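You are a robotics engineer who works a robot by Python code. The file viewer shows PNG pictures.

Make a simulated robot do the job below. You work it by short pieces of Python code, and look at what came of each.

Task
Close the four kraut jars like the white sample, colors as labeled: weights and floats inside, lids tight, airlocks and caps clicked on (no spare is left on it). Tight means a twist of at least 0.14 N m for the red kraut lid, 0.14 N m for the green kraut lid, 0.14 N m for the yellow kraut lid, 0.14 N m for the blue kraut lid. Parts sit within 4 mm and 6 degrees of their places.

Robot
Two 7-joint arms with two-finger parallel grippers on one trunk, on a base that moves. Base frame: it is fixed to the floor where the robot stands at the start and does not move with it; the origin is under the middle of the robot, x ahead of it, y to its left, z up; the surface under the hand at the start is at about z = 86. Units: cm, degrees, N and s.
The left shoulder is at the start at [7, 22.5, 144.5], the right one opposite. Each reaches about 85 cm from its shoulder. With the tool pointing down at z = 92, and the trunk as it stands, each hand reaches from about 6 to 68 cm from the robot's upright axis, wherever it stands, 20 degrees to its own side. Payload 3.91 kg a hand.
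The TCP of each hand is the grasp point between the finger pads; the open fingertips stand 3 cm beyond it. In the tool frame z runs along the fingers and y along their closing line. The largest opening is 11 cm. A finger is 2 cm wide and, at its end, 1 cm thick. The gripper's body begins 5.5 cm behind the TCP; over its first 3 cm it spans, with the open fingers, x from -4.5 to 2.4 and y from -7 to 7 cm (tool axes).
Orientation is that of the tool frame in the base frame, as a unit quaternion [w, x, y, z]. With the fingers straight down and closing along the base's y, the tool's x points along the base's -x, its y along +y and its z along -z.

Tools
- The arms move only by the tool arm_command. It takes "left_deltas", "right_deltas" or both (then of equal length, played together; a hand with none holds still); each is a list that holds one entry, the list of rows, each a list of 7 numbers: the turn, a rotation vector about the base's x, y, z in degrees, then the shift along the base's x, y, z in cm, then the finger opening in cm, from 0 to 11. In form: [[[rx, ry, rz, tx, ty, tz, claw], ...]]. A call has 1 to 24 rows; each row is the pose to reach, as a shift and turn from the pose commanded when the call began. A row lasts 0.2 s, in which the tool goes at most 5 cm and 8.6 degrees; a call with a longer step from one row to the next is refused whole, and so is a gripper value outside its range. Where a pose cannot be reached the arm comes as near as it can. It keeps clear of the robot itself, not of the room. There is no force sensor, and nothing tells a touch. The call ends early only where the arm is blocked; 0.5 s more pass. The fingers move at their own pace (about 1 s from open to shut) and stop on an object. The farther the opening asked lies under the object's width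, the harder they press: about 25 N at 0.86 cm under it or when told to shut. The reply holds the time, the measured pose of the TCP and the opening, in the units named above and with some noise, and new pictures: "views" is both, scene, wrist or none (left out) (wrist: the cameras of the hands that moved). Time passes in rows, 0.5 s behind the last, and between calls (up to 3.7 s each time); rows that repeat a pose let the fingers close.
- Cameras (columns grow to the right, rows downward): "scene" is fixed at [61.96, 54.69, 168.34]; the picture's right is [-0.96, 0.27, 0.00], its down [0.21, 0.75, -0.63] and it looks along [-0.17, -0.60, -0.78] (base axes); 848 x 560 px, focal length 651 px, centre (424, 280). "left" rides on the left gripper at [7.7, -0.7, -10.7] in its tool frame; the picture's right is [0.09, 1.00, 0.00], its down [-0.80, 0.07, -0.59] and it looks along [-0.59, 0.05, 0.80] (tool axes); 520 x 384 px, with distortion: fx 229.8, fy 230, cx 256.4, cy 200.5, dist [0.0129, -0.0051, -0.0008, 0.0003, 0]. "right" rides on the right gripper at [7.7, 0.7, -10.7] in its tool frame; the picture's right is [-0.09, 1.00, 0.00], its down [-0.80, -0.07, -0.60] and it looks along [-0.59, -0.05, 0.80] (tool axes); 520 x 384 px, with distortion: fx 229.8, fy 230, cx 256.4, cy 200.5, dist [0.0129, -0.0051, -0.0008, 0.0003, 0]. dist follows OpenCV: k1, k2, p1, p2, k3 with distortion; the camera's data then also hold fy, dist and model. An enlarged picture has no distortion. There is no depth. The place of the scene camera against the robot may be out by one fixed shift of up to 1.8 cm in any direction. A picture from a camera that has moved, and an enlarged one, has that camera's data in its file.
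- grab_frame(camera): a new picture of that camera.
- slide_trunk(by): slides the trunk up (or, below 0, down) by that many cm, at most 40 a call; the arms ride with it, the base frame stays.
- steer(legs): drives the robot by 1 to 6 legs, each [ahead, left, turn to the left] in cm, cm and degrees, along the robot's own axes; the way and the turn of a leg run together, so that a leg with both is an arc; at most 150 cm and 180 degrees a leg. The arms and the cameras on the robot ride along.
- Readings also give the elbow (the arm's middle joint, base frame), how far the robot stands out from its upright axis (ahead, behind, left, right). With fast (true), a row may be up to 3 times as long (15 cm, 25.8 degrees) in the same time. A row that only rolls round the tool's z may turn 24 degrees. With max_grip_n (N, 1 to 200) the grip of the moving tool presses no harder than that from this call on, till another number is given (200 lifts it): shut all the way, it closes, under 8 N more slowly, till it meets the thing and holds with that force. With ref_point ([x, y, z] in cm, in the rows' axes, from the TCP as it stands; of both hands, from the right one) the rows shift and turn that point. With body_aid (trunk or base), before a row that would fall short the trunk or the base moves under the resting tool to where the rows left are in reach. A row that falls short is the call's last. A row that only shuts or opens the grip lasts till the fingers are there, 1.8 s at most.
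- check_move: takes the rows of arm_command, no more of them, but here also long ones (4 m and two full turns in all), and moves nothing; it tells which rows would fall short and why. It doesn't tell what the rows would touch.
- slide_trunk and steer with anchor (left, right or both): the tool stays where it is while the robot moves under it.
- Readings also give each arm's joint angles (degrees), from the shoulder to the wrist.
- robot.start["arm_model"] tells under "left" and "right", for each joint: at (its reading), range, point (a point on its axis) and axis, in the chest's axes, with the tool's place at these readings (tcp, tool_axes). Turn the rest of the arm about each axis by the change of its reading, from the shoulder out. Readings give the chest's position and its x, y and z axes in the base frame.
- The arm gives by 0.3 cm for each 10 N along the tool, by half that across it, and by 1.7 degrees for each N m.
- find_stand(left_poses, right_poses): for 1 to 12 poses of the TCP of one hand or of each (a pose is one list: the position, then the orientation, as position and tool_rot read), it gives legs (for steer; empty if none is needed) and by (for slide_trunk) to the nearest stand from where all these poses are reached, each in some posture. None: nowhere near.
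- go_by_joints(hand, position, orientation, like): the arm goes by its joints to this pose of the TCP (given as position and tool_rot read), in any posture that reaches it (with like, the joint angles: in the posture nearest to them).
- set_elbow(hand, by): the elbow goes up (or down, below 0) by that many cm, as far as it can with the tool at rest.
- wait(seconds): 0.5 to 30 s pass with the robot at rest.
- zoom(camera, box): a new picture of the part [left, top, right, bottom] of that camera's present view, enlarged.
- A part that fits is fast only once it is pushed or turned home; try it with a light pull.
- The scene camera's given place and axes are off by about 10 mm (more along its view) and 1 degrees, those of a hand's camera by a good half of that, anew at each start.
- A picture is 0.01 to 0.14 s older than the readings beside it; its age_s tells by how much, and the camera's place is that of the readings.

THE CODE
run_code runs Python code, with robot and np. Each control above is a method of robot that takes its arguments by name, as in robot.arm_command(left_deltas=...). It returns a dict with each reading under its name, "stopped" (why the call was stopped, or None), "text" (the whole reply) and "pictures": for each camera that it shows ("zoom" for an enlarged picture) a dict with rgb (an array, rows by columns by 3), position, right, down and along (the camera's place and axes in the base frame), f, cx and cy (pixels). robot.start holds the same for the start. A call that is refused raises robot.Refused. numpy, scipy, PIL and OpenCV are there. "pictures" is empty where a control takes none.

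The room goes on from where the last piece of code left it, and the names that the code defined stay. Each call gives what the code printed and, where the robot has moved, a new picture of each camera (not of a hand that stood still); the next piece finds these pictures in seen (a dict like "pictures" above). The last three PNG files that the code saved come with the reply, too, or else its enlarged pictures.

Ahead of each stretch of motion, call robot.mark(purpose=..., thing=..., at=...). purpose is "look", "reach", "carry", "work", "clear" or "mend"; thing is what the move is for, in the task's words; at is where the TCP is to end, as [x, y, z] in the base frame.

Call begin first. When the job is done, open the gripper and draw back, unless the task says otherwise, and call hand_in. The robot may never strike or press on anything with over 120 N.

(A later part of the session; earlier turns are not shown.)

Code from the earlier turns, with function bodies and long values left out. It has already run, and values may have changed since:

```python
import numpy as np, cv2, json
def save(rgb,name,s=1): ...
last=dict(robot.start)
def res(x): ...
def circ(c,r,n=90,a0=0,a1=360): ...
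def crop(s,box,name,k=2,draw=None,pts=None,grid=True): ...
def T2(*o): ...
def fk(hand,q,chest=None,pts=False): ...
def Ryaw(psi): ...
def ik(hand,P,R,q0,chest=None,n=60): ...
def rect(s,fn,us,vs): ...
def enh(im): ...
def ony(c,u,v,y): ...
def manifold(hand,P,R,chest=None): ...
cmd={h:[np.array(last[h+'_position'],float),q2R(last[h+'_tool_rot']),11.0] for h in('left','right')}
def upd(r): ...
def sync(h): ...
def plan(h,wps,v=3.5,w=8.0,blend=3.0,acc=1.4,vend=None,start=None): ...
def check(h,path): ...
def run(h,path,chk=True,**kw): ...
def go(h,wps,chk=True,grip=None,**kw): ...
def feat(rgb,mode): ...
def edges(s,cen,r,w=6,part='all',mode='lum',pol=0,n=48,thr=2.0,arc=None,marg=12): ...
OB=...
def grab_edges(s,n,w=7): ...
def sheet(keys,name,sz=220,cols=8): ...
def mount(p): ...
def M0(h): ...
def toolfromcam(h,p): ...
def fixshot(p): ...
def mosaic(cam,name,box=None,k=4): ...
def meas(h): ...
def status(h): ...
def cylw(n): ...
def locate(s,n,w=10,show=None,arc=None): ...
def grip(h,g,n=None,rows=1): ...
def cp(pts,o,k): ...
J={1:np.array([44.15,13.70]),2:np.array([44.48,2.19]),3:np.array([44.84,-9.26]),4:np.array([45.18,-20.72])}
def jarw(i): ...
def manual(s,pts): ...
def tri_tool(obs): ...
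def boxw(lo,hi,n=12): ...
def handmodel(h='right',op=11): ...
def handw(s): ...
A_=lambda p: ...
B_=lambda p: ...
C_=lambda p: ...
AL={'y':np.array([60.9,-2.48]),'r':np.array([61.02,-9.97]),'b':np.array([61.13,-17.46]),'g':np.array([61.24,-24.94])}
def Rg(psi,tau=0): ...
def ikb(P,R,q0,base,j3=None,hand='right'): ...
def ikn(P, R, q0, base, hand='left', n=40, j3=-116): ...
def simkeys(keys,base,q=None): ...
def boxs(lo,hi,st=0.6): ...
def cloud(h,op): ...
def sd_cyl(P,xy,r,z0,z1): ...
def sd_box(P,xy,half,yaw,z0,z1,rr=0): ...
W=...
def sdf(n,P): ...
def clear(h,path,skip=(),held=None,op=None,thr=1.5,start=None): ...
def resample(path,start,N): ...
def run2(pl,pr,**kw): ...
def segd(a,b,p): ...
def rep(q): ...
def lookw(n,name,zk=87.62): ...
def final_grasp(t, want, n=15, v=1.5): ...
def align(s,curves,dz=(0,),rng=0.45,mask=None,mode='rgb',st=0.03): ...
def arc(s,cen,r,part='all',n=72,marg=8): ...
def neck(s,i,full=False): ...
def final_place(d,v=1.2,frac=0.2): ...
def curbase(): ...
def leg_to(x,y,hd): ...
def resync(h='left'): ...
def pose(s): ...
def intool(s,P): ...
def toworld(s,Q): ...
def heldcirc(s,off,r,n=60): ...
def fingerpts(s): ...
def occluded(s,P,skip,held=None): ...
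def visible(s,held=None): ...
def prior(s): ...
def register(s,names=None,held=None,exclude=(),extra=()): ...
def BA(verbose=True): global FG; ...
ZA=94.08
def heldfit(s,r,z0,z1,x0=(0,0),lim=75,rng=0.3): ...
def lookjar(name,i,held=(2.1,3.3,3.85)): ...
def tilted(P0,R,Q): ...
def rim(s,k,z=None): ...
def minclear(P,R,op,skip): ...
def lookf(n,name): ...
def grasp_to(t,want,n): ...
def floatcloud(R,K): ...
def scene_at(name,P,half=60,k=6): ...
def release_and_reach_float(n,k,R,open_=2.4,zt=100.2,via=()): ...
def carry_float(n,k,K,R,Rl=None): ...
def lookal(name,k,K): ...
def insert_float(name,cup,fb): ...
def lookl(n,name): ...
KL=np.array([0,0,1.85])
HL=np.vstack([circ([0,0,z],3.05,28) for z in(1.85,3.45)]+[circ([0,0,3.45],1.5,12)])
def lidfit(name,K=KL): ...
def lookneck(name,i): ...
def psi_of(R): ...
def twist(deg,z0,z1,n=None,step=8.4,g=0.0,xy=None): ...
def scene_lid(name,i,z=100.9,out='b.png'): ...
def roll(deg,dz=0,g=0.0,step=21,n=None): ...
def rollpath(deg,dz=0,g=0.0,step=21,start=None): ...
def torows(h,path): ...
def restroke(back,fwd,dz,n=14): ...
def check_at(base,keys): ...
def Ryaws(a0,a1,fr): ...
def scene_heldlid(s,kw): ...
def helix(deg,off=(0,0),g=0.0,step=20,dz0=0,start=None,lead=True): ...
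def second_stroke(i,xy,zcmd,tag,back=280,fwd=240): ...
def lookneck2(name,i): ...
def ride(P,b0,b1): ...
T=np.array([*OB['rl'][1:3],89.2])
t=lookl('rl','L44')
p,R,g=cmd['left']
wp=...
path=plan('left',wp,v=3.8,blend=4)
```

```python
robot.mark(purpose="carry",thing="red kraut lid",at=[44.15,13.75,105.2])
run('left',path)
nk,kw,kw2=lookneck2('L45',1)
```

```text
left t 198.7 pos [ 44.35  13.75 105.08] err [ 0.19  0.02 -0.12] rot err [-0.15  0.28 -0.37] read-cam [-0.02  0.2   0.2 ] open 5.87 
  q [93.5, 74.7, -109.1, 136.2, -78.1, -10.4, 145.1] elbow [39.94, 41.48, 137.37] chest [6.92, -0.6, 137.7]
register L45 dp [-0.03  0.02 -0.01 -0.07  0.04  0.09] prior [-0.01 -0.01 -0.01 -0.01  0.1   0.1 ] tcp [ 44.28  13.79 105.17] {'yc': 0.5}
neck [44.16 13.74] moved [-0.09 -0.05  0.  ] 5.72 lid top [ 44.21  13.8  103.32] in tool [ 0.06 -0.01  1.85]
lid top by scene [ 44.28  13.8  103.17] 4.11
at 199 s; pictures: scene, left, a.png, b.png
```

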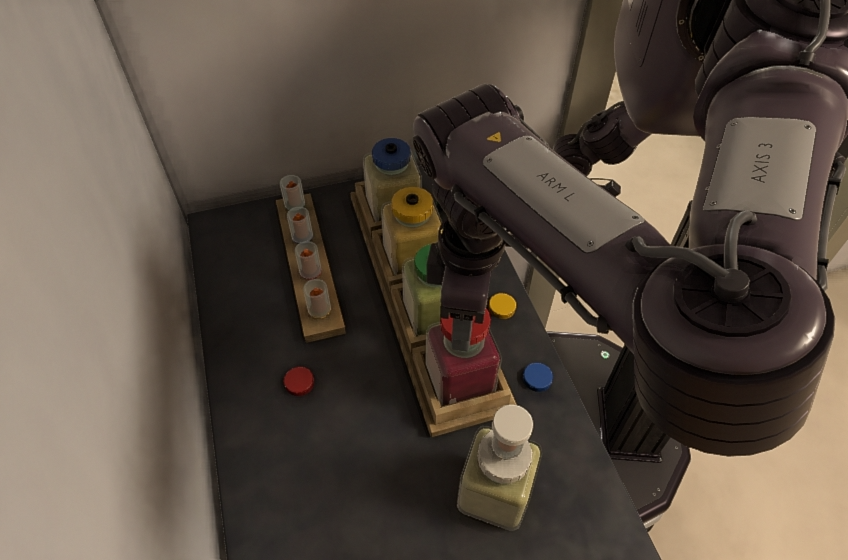

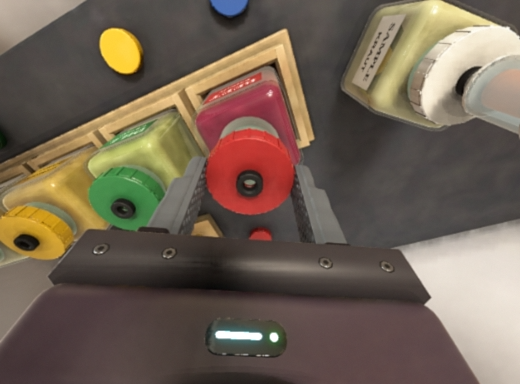

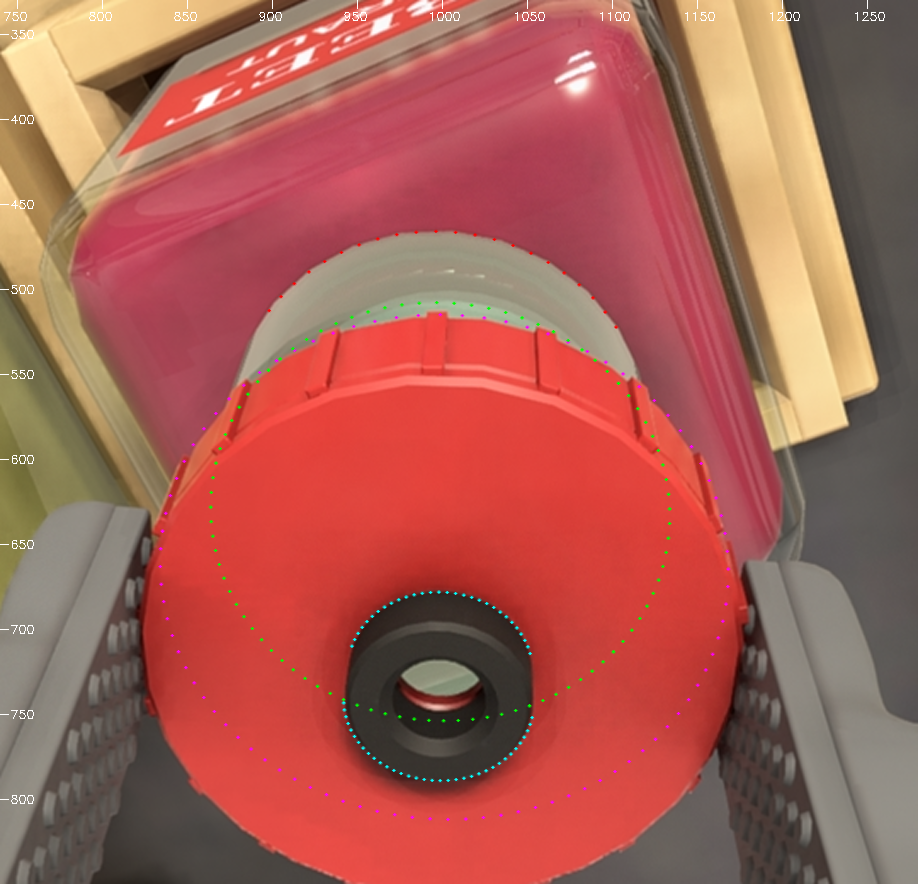

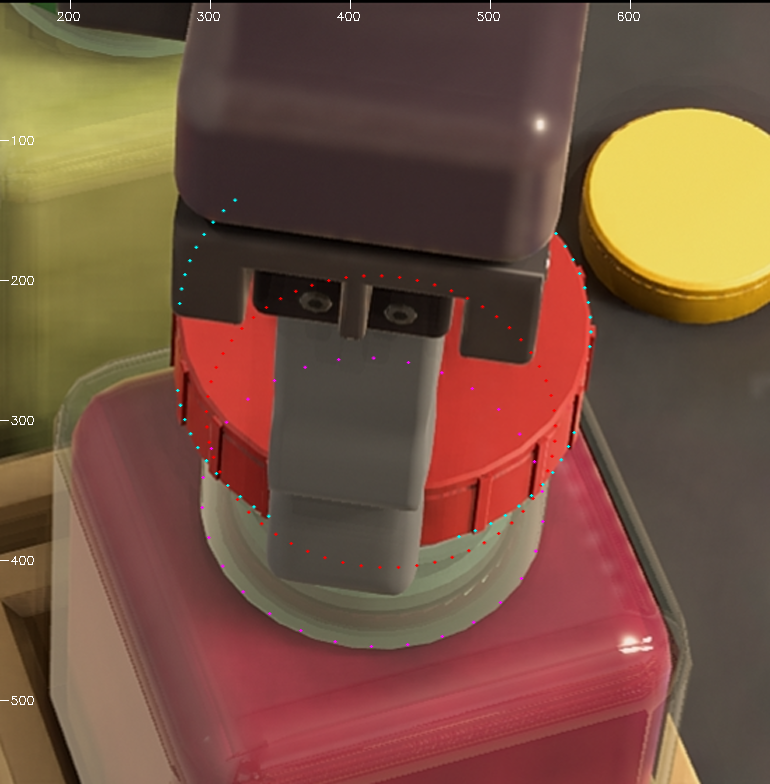

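```python
d=np.array([-0.13,nk[1]-kw[1],-2.03]);print(d)
robot.mark(purpose="carry",thing="red kraut lid",at=[44.15,13.75,103.1])
final_place(d)
Pz=scene_lid('S46',1,z=101.4)
hp=helix(-305);clear('left',hp,skip=('neck1','jar1'),op=5.9,thr=4);print(check('left',hp))
```

```text
[-0.13 -0.12 -2.03]
left t 199.7 pos [ 44.2   13.73 103.4 ] err [0.18 0.11 0.23] rot err [-0.12  0.34 -0.46] read-cam [-0.05 -0.06 -0.08] open 5.87 
  q [90.5, 73.6, -110.5, 134.4, -75.2, -13.5, 143.8] elbow [40.79, 41.14, 137.01] chest [6.87, -0.61, 137.71]
scene: grommet base at y of jar [ 43.9   13.74 100.82] 1.96
clearance 18 rows {'jar2': (3.77, 'tip', 9), 'neck2': (3.9, 'fing', 7)}
every row is in reach
at 200 s; pictures: scene, left, b.png
```

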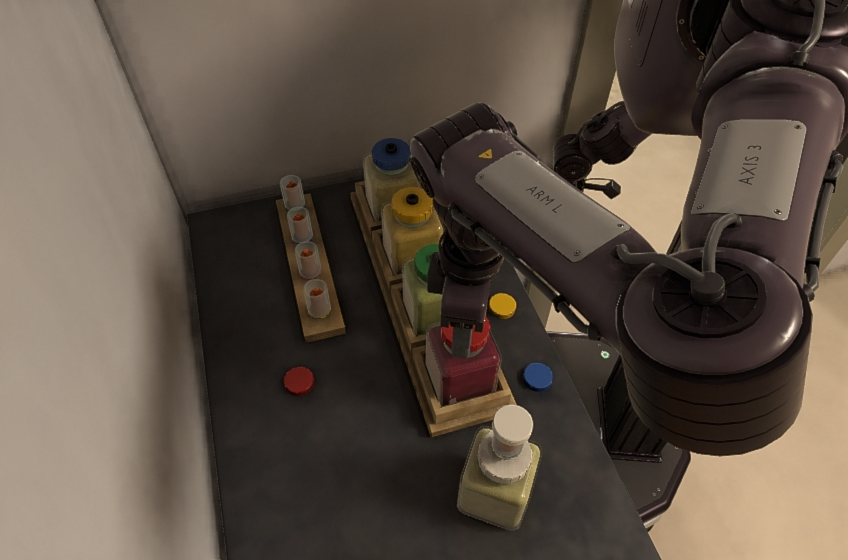

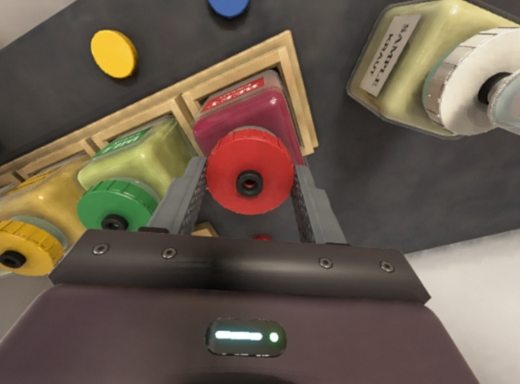

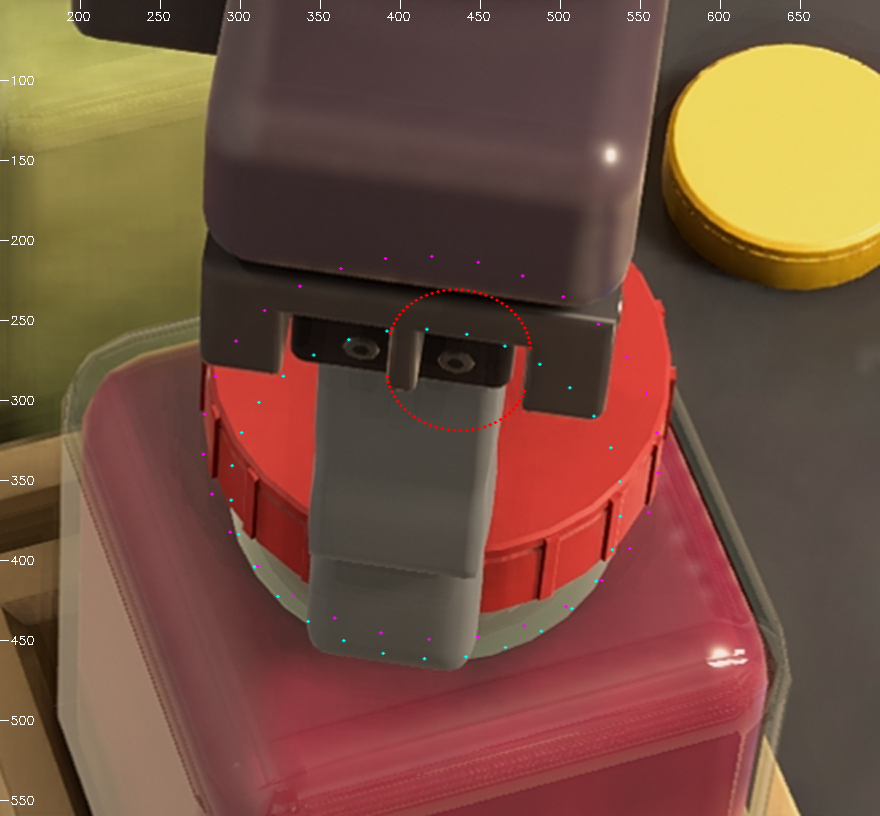

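```python
nk,kw,kw2=lookneck2('L46',1)
```

```text
register L46 dp [-0.02 -0.02  0.02 -0.09 -0.03 -0.08] prior [-0.03 -0.04  0.04 -0.03 -0.03 -0.04] tcp [ 44.12  13.69 103.32] {'yc': 0.4}
neck [44.16 13.74] moved [-0.1  -0.04  0.  ] 5.21 lid top [ 44.04  13.71 101.47] in tool [ 0.07 -0.01  1.85]
lid top by scene [ 44.14  13.71 101.29] 4.04
at 200 s; pictures: a.png, b.png
```

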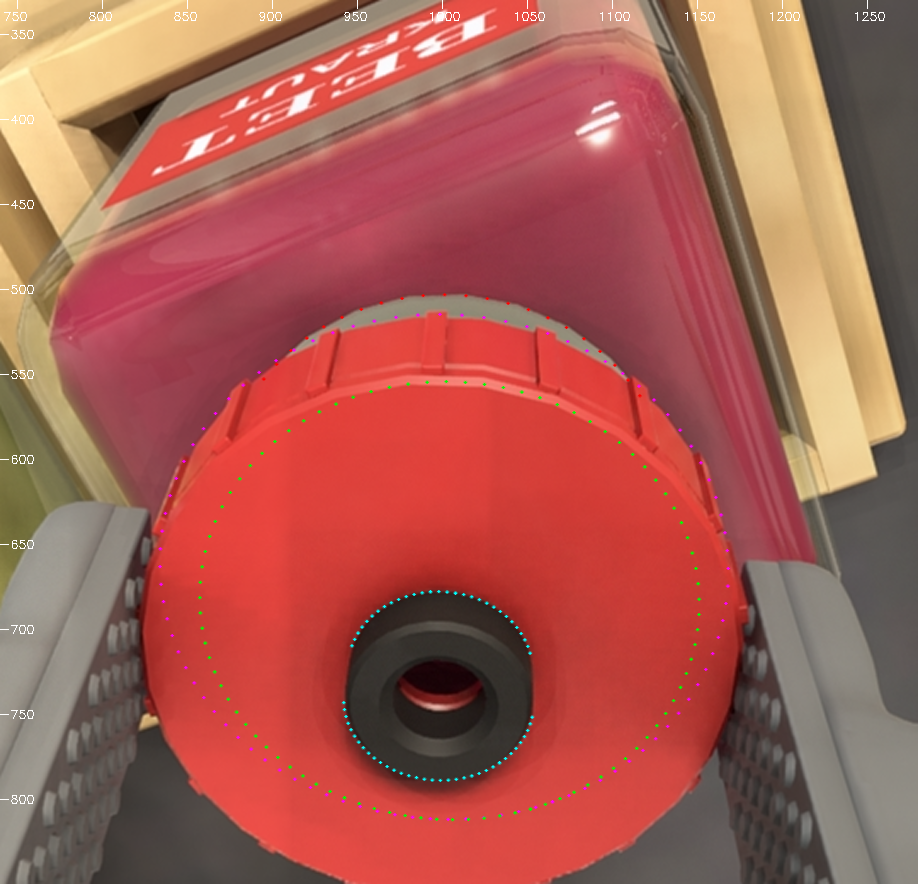

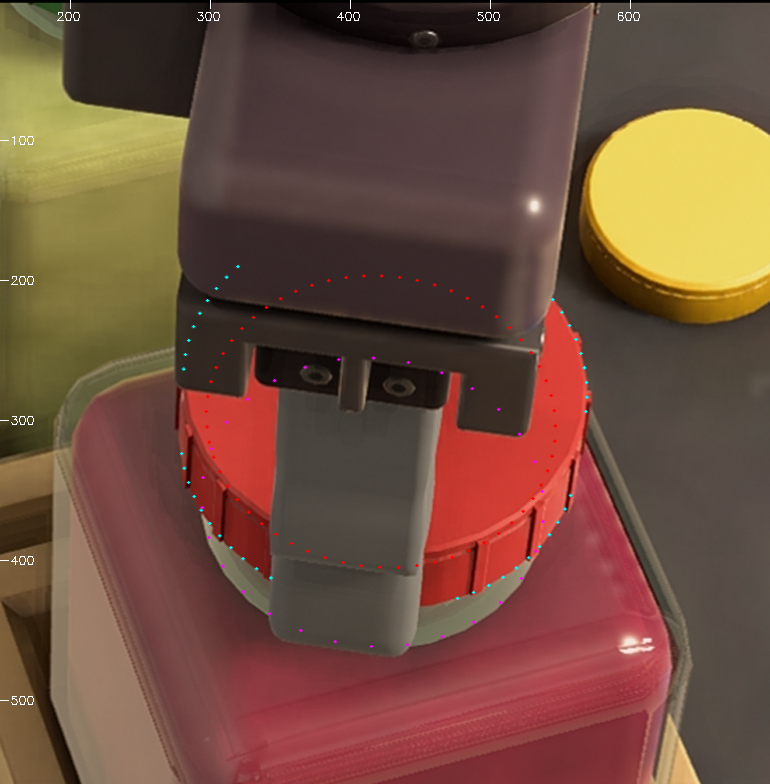

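```python
robot.mark(purpose="work",thing="red kraut lid",at=[44.15,13.75,102.8])
run('left',helix(-305,off=(-0.06,0.03)),fast=True)
Pz=scene_lid('S47',1,z=101.05)
mosaic('left','L47',[185,80,320,215]);crop('L47',[0,10,540,400],'a.png',1.5)
print(cmd['left'][0])
```

```text
left t 203.6 pos [ 44.21  13.68 103.06] err [ 0.18 -0.    0.23] rot err [-0.06 -0.01 -0.49] read-cam [ 0.01  0.18 -0.08] open 5.87 
  q [100.3, 72.1, -121.9, 134.7, -71.7, -12.9, -160.7] elbow [41.01, 40.79, 138.35] chest [6.98, -0.69, 137.65]
scene: grommet base at y of jar [ 44.18  13.74 101.07] 4.64
[ 44.03  13.68 102.83]
at 204 s; pictures: scene, left, b.png, a.png
```

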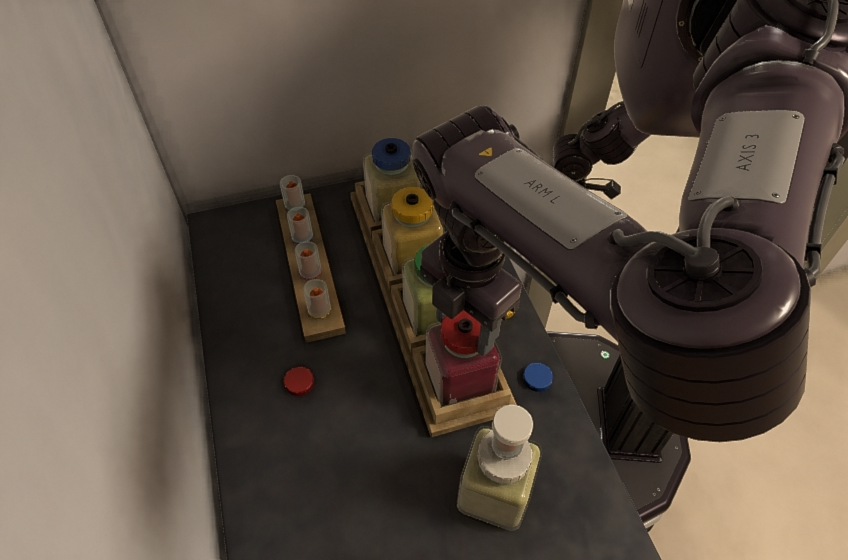

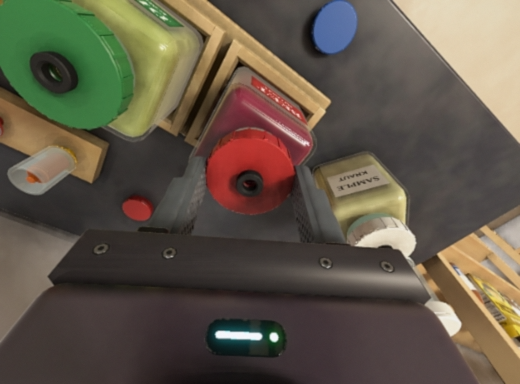

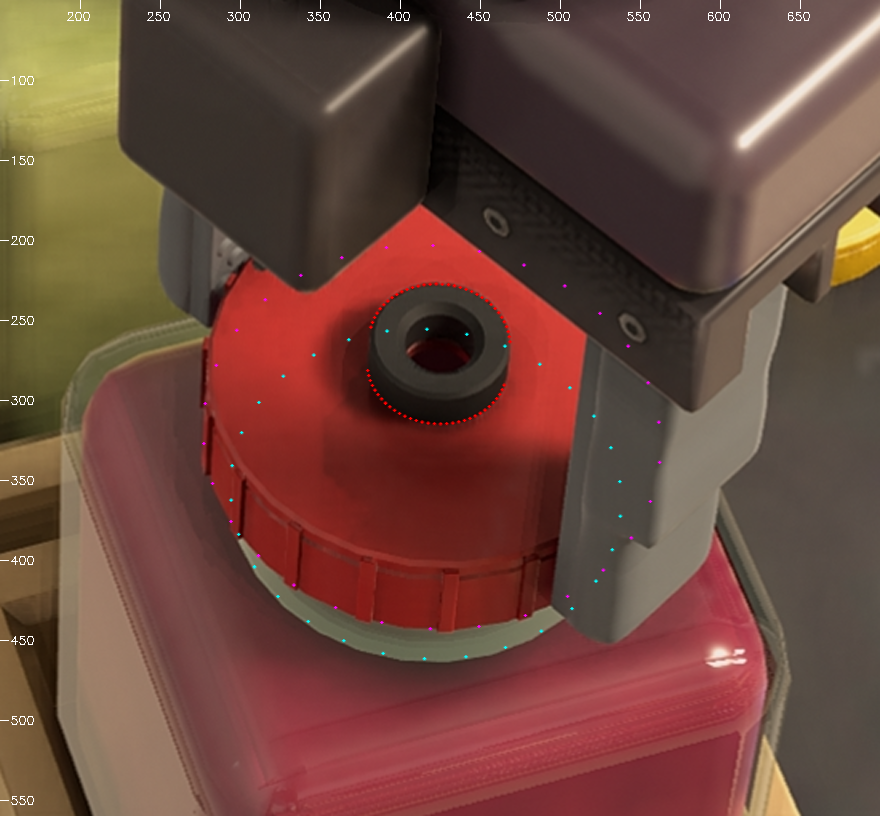

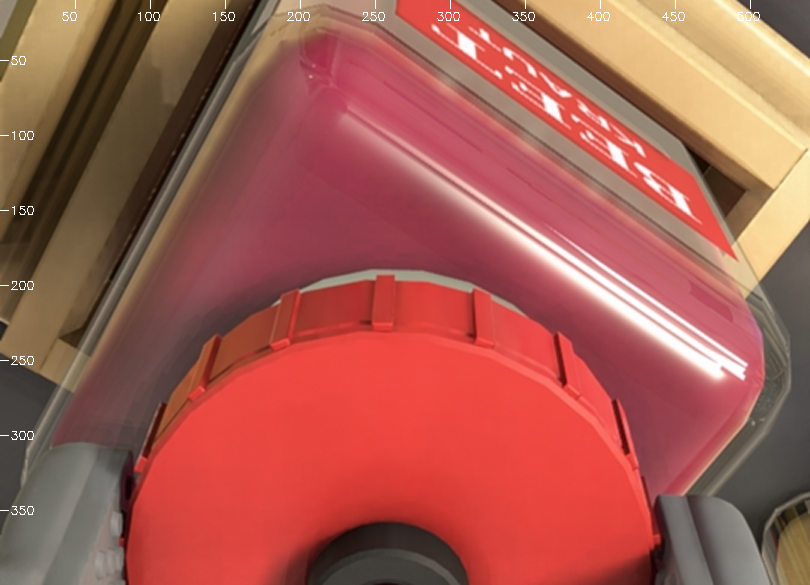

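```python
second_stroke(1,[43.99,13.66],102.75,'r',back=295,fwd=255)
```

```text
left t 209.1 pos [ 44.12  13.71 102.7 ] err [ 0.13  0.05 -0.05] rot err [-0.18  0.39 -0.22] read-cam [0.04 0.1  0.08] open 5.81 
  q [88.3, 73.6, -109.7, 133.8, -74.4, -14.6, 133.1] elbow [40.55, 41.16, 136.51] chest [7.02, -0.63, 137.74]
left t 212.4 pos [ 43.99  13.52 102.55] err [ 0.   -0.14  0.09] rot err [-0.39 -0.12  0.  ] read-cam [0.04 0.18 0.02] open 5.92 
  q [95.1, 72.5, -118.1, 134.0, -71.5, -14.8, -121.2] elbow [40.72, 40.75, 137.64] chest [6.92, -0.54, 137.94]
left t 213.8 pos [ 44.08  13.67 102.58] err [0.09 0.01 0.11] rot err [-0.23  0.07  0.17] read-cam [ 0.16  0.12 -0.04] open 5.87 
  q [97.6, 72.2, -120.4, 134.0, -71.1, -14.0, -151.0] elbow [41.18, 40.8, 138.28] chest [6.94, -0.7, 137.79]
scene: grommet base at y of jar [ 44.18  13.74 100.81] 3.87
at 214 s; pictures: scene, left, a.png, b.png
```

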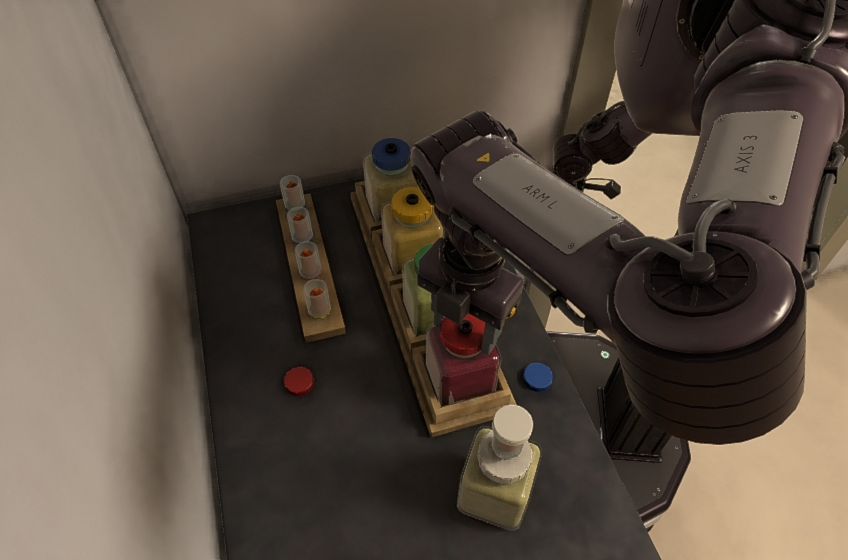

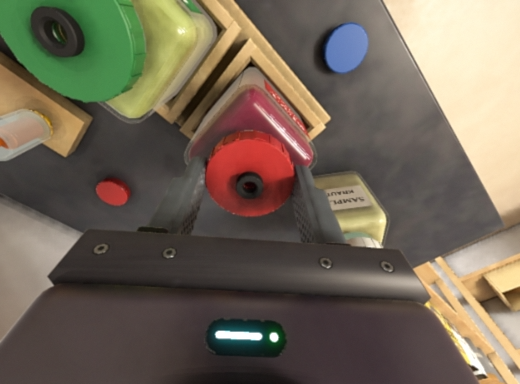

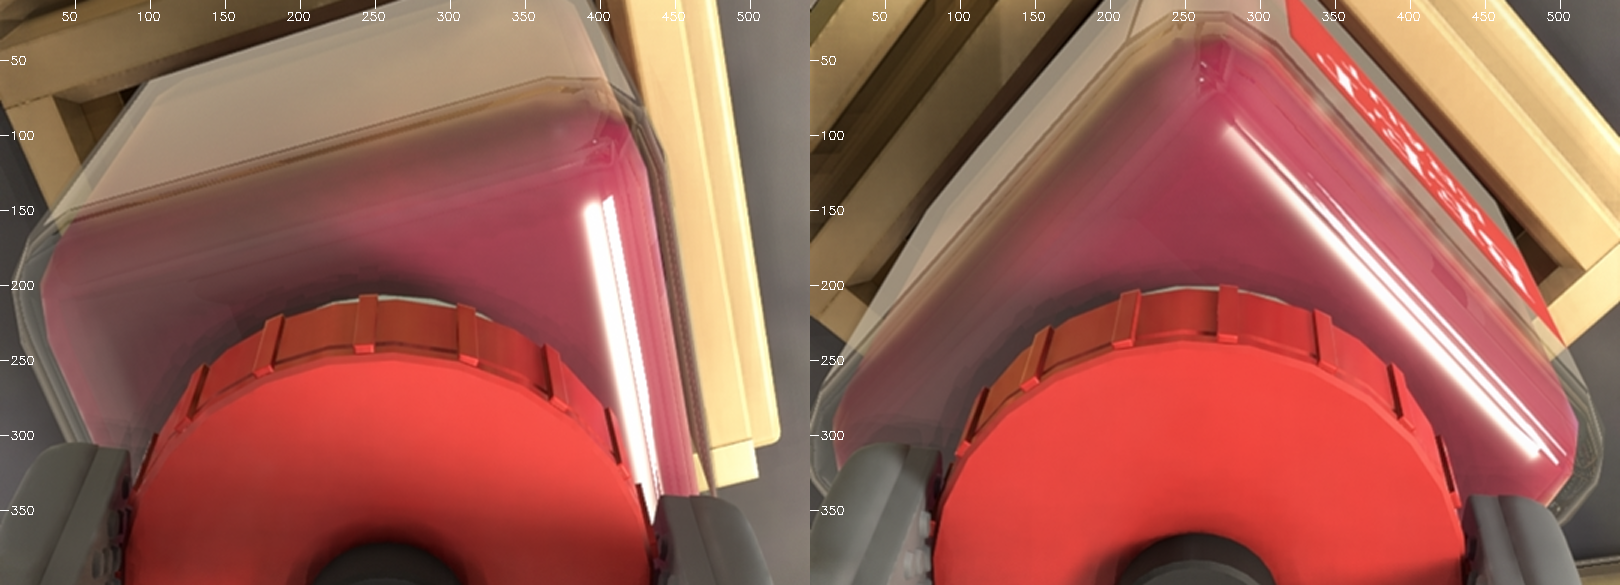

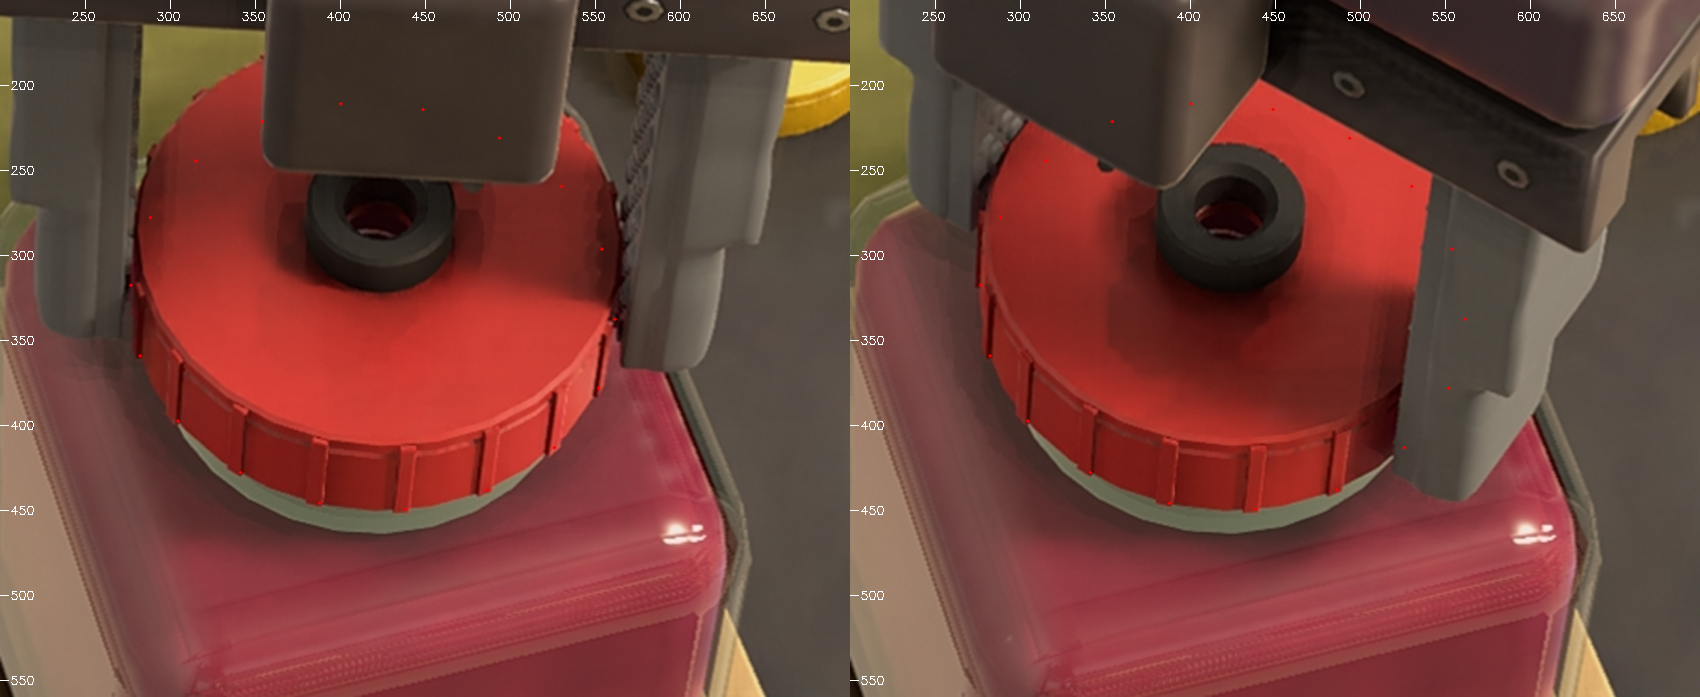

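```python
W['neck1']=('c',J[1],3.05,98,100.8);W['grom1']=('c',J[1],0.9,100,101.35)
print(psi_of(cmd['left'][1]))
scene_at('S48',[44.4,29.57,101.5]);scene_at('S49',[*AL['y'],90])
save(np.hstack([crop('S48',[200,0,650,560],None,1.6),crop('S49',[200,0,650,560],None,1.6)]),'a.png')
```

```text
40.199999999999925
at 214 s; pictures: a.png
```

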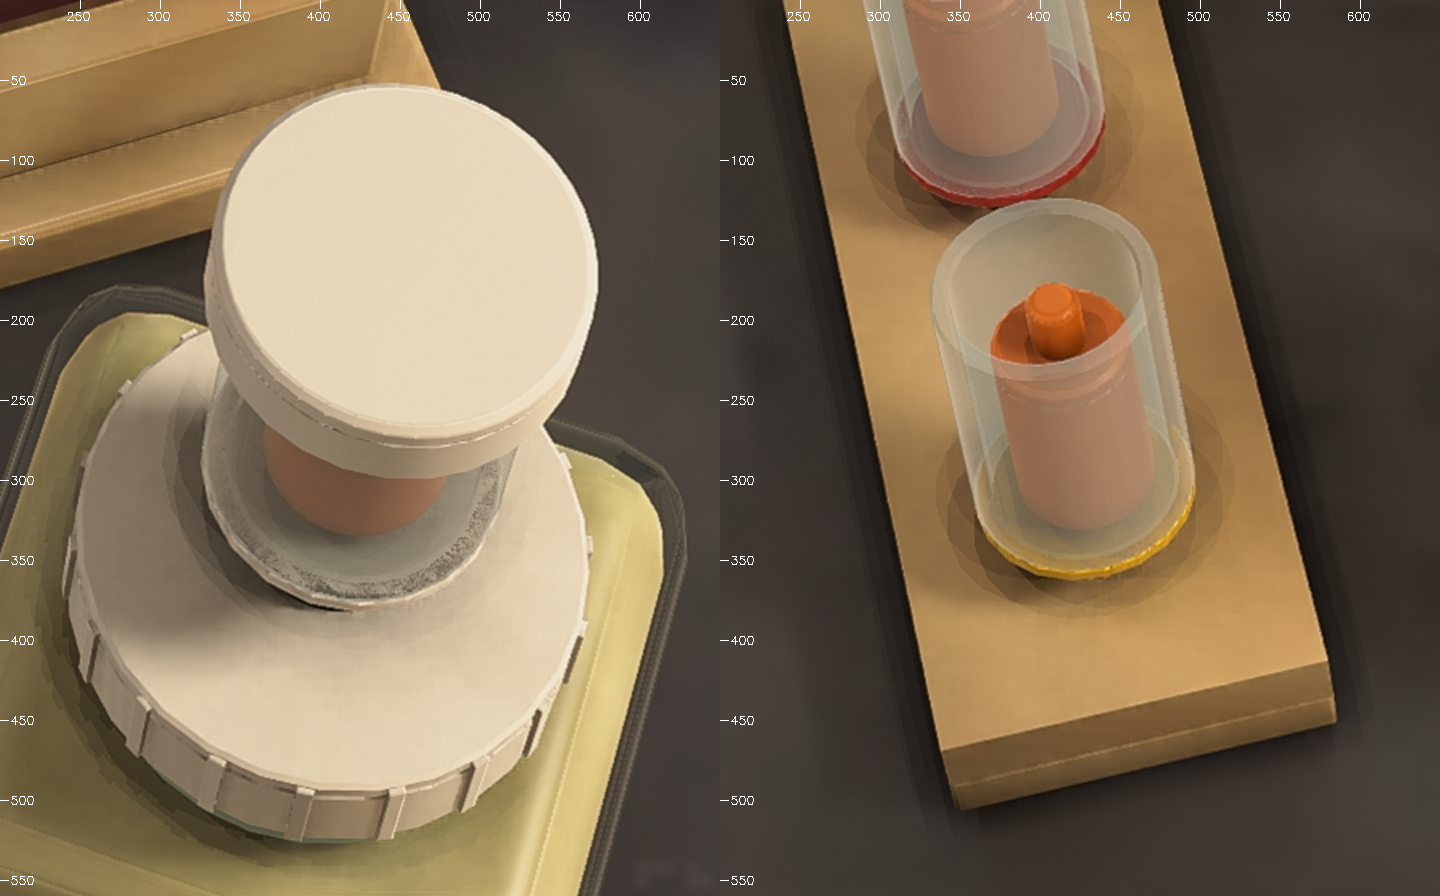

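```python
p,R,g=cmd['left']
Rs=Ryaws(40.2,335.4,[0.0,0.08,0.4,0.75,1.0])
OPA=5.6
T=np.array([*AL['y'],98.4])-[0.12,0.08,0]
wp=[(p+[0,0,4.4],Rs[0],7.6),(p+[3,-1,5.2],Rs[1],7.2),([52.5,7.5,106.5],Rs[2],6.5),([58.5,0.3,103],Rs[3],OPA),(T,Rs[4],OPA)]
path=[(p.copy(),R,7.6)]+plan('left',wp,v=3.5,w=19,blend=2.5,start=[p,R,7.6])
clear('left',path,thr=3);print(check('left',path),len(path))
```

```text
clearance 20 rows {'neck1': (0.7, 'tip', 1), 'jar1': (1.07, 'tip', 0), 'ay': (1.55, 'tip', 19), 'ar': (2.27, 'tip', 19), 'grom1': (2.85, 'tip', 1)}
every row is in reach 20
at 214 s; pictures: scene
```

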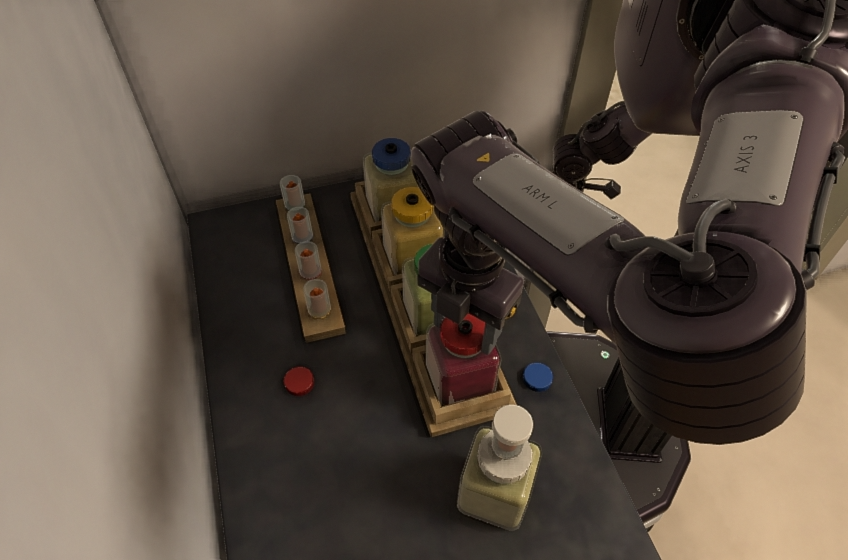

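```python
robot.mark(purpose="clear",thing="red kraut lid",at=[44.1,13.7,107.0])
run('left',path[:4],fast=True)
robot.mark(purpose="reach",thing="yellow airlock",at=[60.9,-2.5,93.2])
run('left',path[4:],fast=True)
def looka(k,name):
    mosaic('left',name);register(name)
    d,v,P=align(name,rim(name,k),rng=0.45)
    w=np.r_[AL[k],ZA]+d;t=intool(name,w);print('rim',w,'moved',d,v,'in tool',t)
    crop(name,[750,330,1250,850],'a.png',1.7,fingerpts(name)+[P,circ([*w[:2],88.9],1.68,36)]);return t
t=looka('y','L50')
```

```text
left t 216.5 pos [ 46.07  12.99 107.5 ] err [0.06 0.01 0.11] rot err [-0.52  0.15 -0.35] read-cam [-0.01  0.09  0.1 ] open 7.31 
  q [107.7, 72.0, -117.6, 135.3, -78.2, -3.7, -132.5] elbow [40.69, 40.65, 139.8] chest [6.99, -0.56, 137.42]
left t 220.7 pos [60.89 -2.48 98.44] err [0.08 0.14 0.04] rot err [ 0.02  0.4  -0.14] read-cam [ 0.05 -0.08 -0.02] open 5.65 
  q [83.0, 32.2, -103.7, 81.9, -71.9, -3.2, 135.1] elbow [50.66, 22.58, 133.84] chest [7.08, -0.59, 137.75]
register L50 dp [-0.02 -0.04 -0.05  0.05 -0.06  0.03] prior [-0.03 -0.02 -0.04  0.03 -0.04 -0.01] tcp [60.94 -2.54 98.47] {'rc': 0.3}
rim [60.93 -2.54 94.08] moved [ 0. -0.  0.] 3.34 in tool [-0.02  0.01  4.39]
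at 221 s; pictures: scene, left, a.png
```

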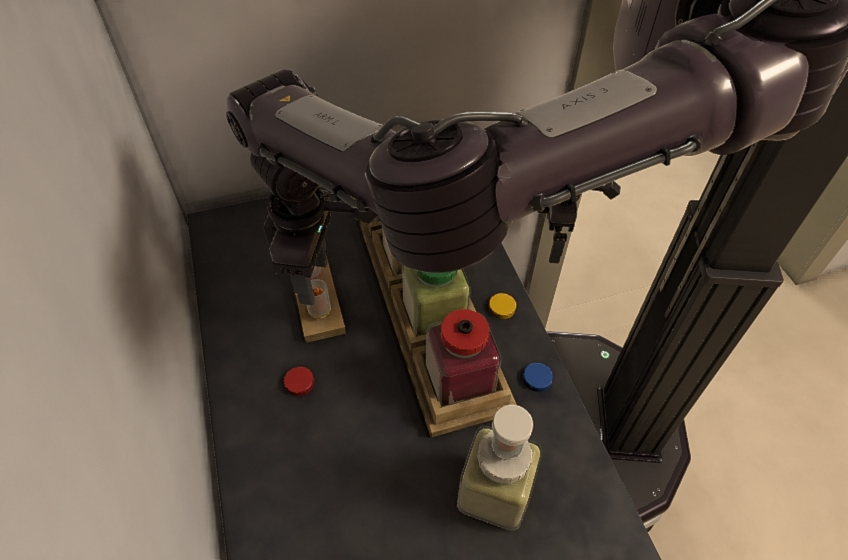

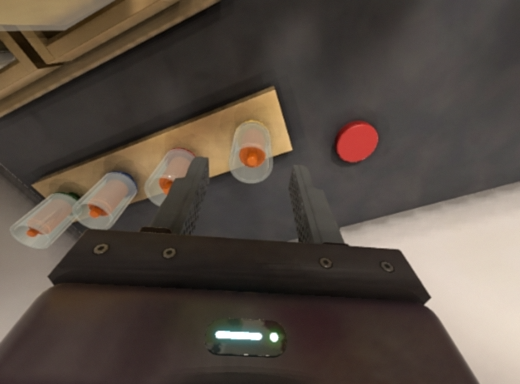

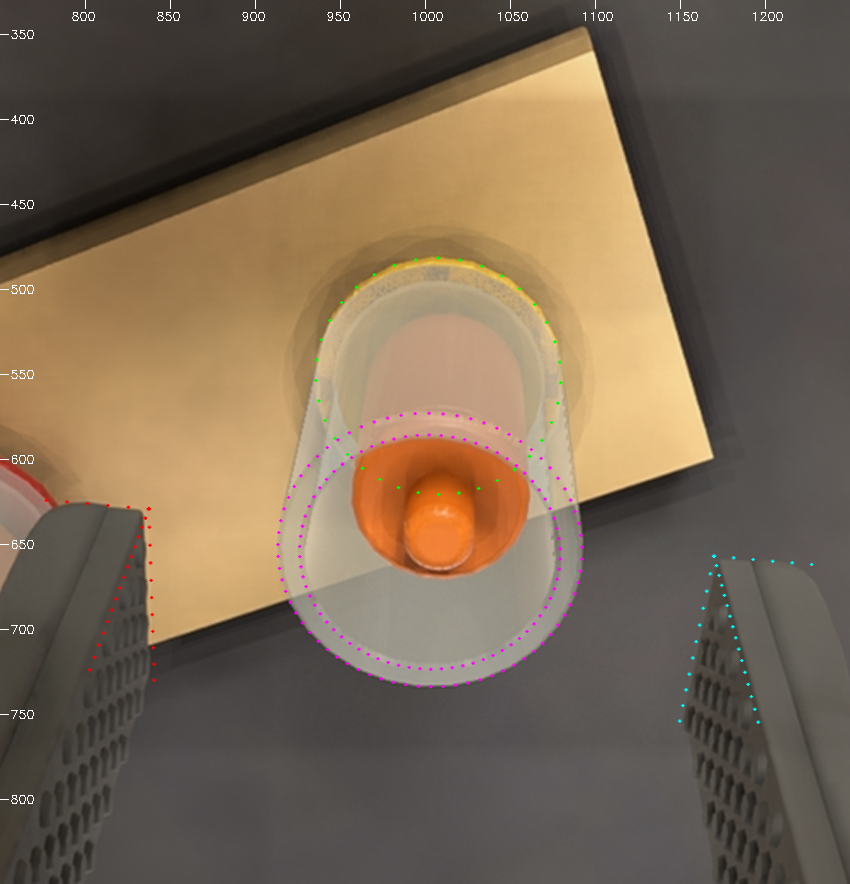

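```python
KA=np.array([0,0,-0.85])
grasp_to(t,KA,24)
mosaic('left','L51');register('L51')
d,v,P=align('L51',rim('L51','y'),rng=0.3);print(d,v,intool('L51',np.r_[AL['y'],ZA]+d))
d2,v2,P2=align('L51',[arc('L51',[*AL['y'],88.9],1.68,'near')],rng=0.3);print(d2,v2,intool('L51',np.r_[AL['y'],88.9]+d2))
crop('L51',[750,430,1250,950],'a.png',1.7,fingerpts('L51')+[P,P2])
scene_at('S51',[*AL['y'],90]);crop('S51',[200,0,650,560],'b.png',1.5,[circ([*AL['y'],88.9],1.68,36)])
```

```text
left t 223.1 pos [60.86 -2.6  93.19] err [0.03 0.02 0.03] rot err [ 0.05  0.24 -0.11] read-cam [0.05 0.04 0.01] open 3.28 
  q [77.3, 29.5, -105.3, 75.9, -66.5, -5.5, 131.9] elbow [50.71, 21.56, 131.2] chest [7.09, -0.59, 137.74]
register L51 dp [ 0.02 -0.02 -0.11  0.01  0.03  0.06] prior [ 0.   -0.01 -0.12  0.03  0.02  0.01] tcp [60.87 -2.57 93.25] {'rc': 0.3}
[ 0.02 -0.08  0.  ] 3.32 [-0.09 -0.01 -0.83]
[-0.04 -0.05  0.  ] 5.26 [-0.05 -0.01  4.35]
at 223 s; pictures: scene, left, a.png, b.png
```

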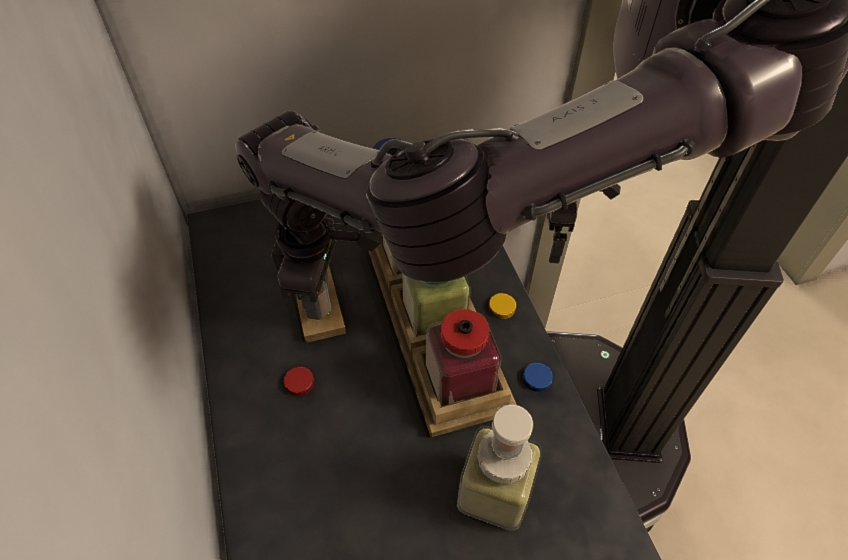

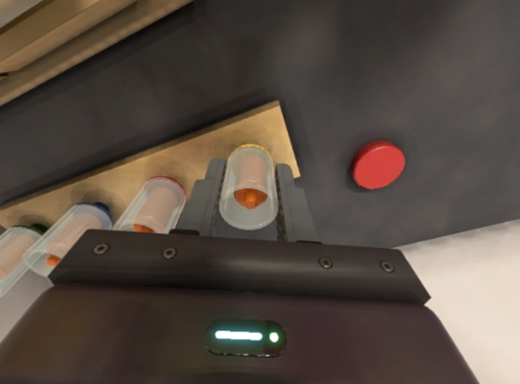

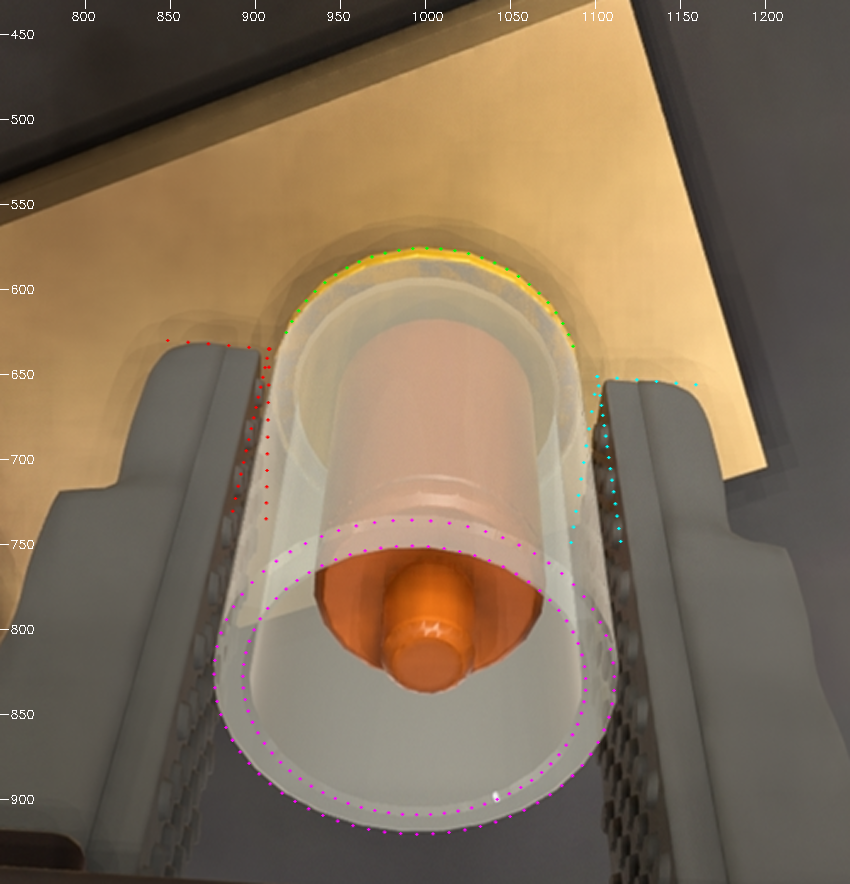

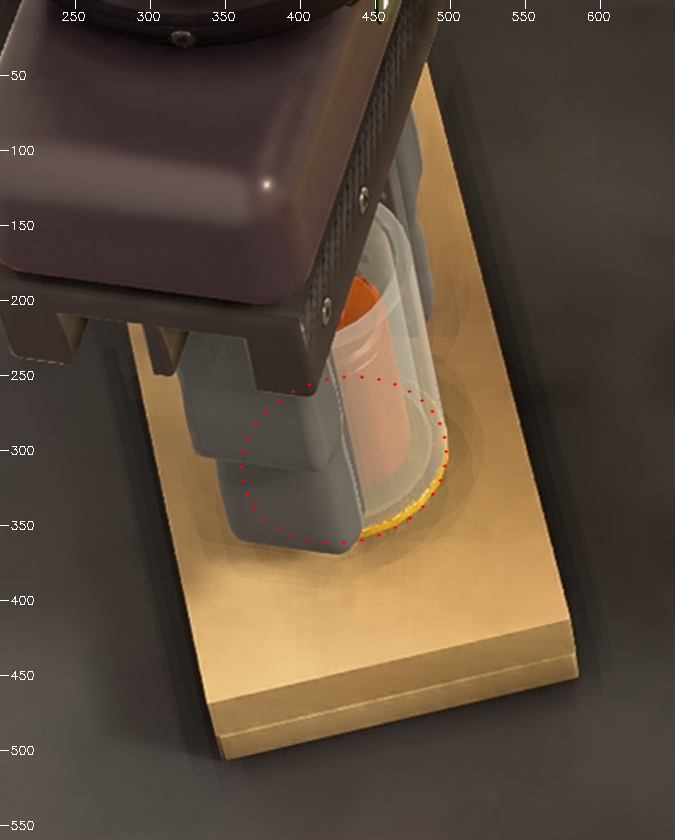

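```python
W.pop('ay')
HA=np.vstack([circ([0,0,z],1.7,16) for z in(-0.85,2,4.35)]+[circ([0,0,5.7],0.8,8),circ([0,0,7.4],0.45,8)])
p,R,g=cmd['left']
T=np.array([*J[3],109.6])-[0.05,0.05,0]
wp=[(p+[0,0,5.5],None,0),([56,-4.6,107],None,0),(T+[2.5,1,1.0],None,0),(T,None,0)]
path=plan('left',wp,v=3.5,blend=2.5)
clear('left',path,held=HA,op=3.3,thr=3,skip=('board',));print(check('left',path),len(path));print(np.array([r[0] for r in path[:4]]))
robot.mark(purpose="carry",thing="yellow airlock",at=[44.8,-9.3,107.0])
run('left',path)
mosaic('left','L52');register('L52')
scene_at('S52',[*J[3],102.5])
crop('L52',[750,380,1250,950],'a.png',1.7,[circ([*J[3],101.33],0.9,36),circ([*J[3],100.8],2.9,36)])
crop('S52',[200,0,650,560],'b.png',1.6,[circ([*J[3],101.33],0.9,24)])
```

```text
clearance 10 rows {'table': (0.43, 'held', 0), 'grom3': (0.85, 'held', 9), 'neck3': (1.4, 'held', 9), 'ar': (2.37, 'fing', 0)}
every row is in reach 10
[[ 60.83  -2.62  94.5 ]
 [ 60.78  -2.64  97.14]
 [ 59.88  -3.01 100.26]
 [ 58.23  -3.68 103.15]]
left t 225.7 pos [ 44.87  -9.5  109.75] err [ 0.11 -0.13  0.15] rot err [ 0.06  0.25 -0.23] read-cam [-0.03  0.12 -0.02] open 3.28 
  q [93.3, 24.3, -96.2, 111.9, -84.4, 1.1, 172.6] elbow [51.16, 18.24, 138.61] chest [6.96, -0.69, 137.65]
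register L52 dp [-0.06  0.06 -0.02 -0.04  0.05  0.03] prior [-0.   -0.01 -0.06 -0.02  0.06 -0.01] tcp [ 44.83  -9.44 109.78] {'rc': 0.3, 'gc': 0.8}
at 226 s; pictures: scene, left, a.png, b.png
```

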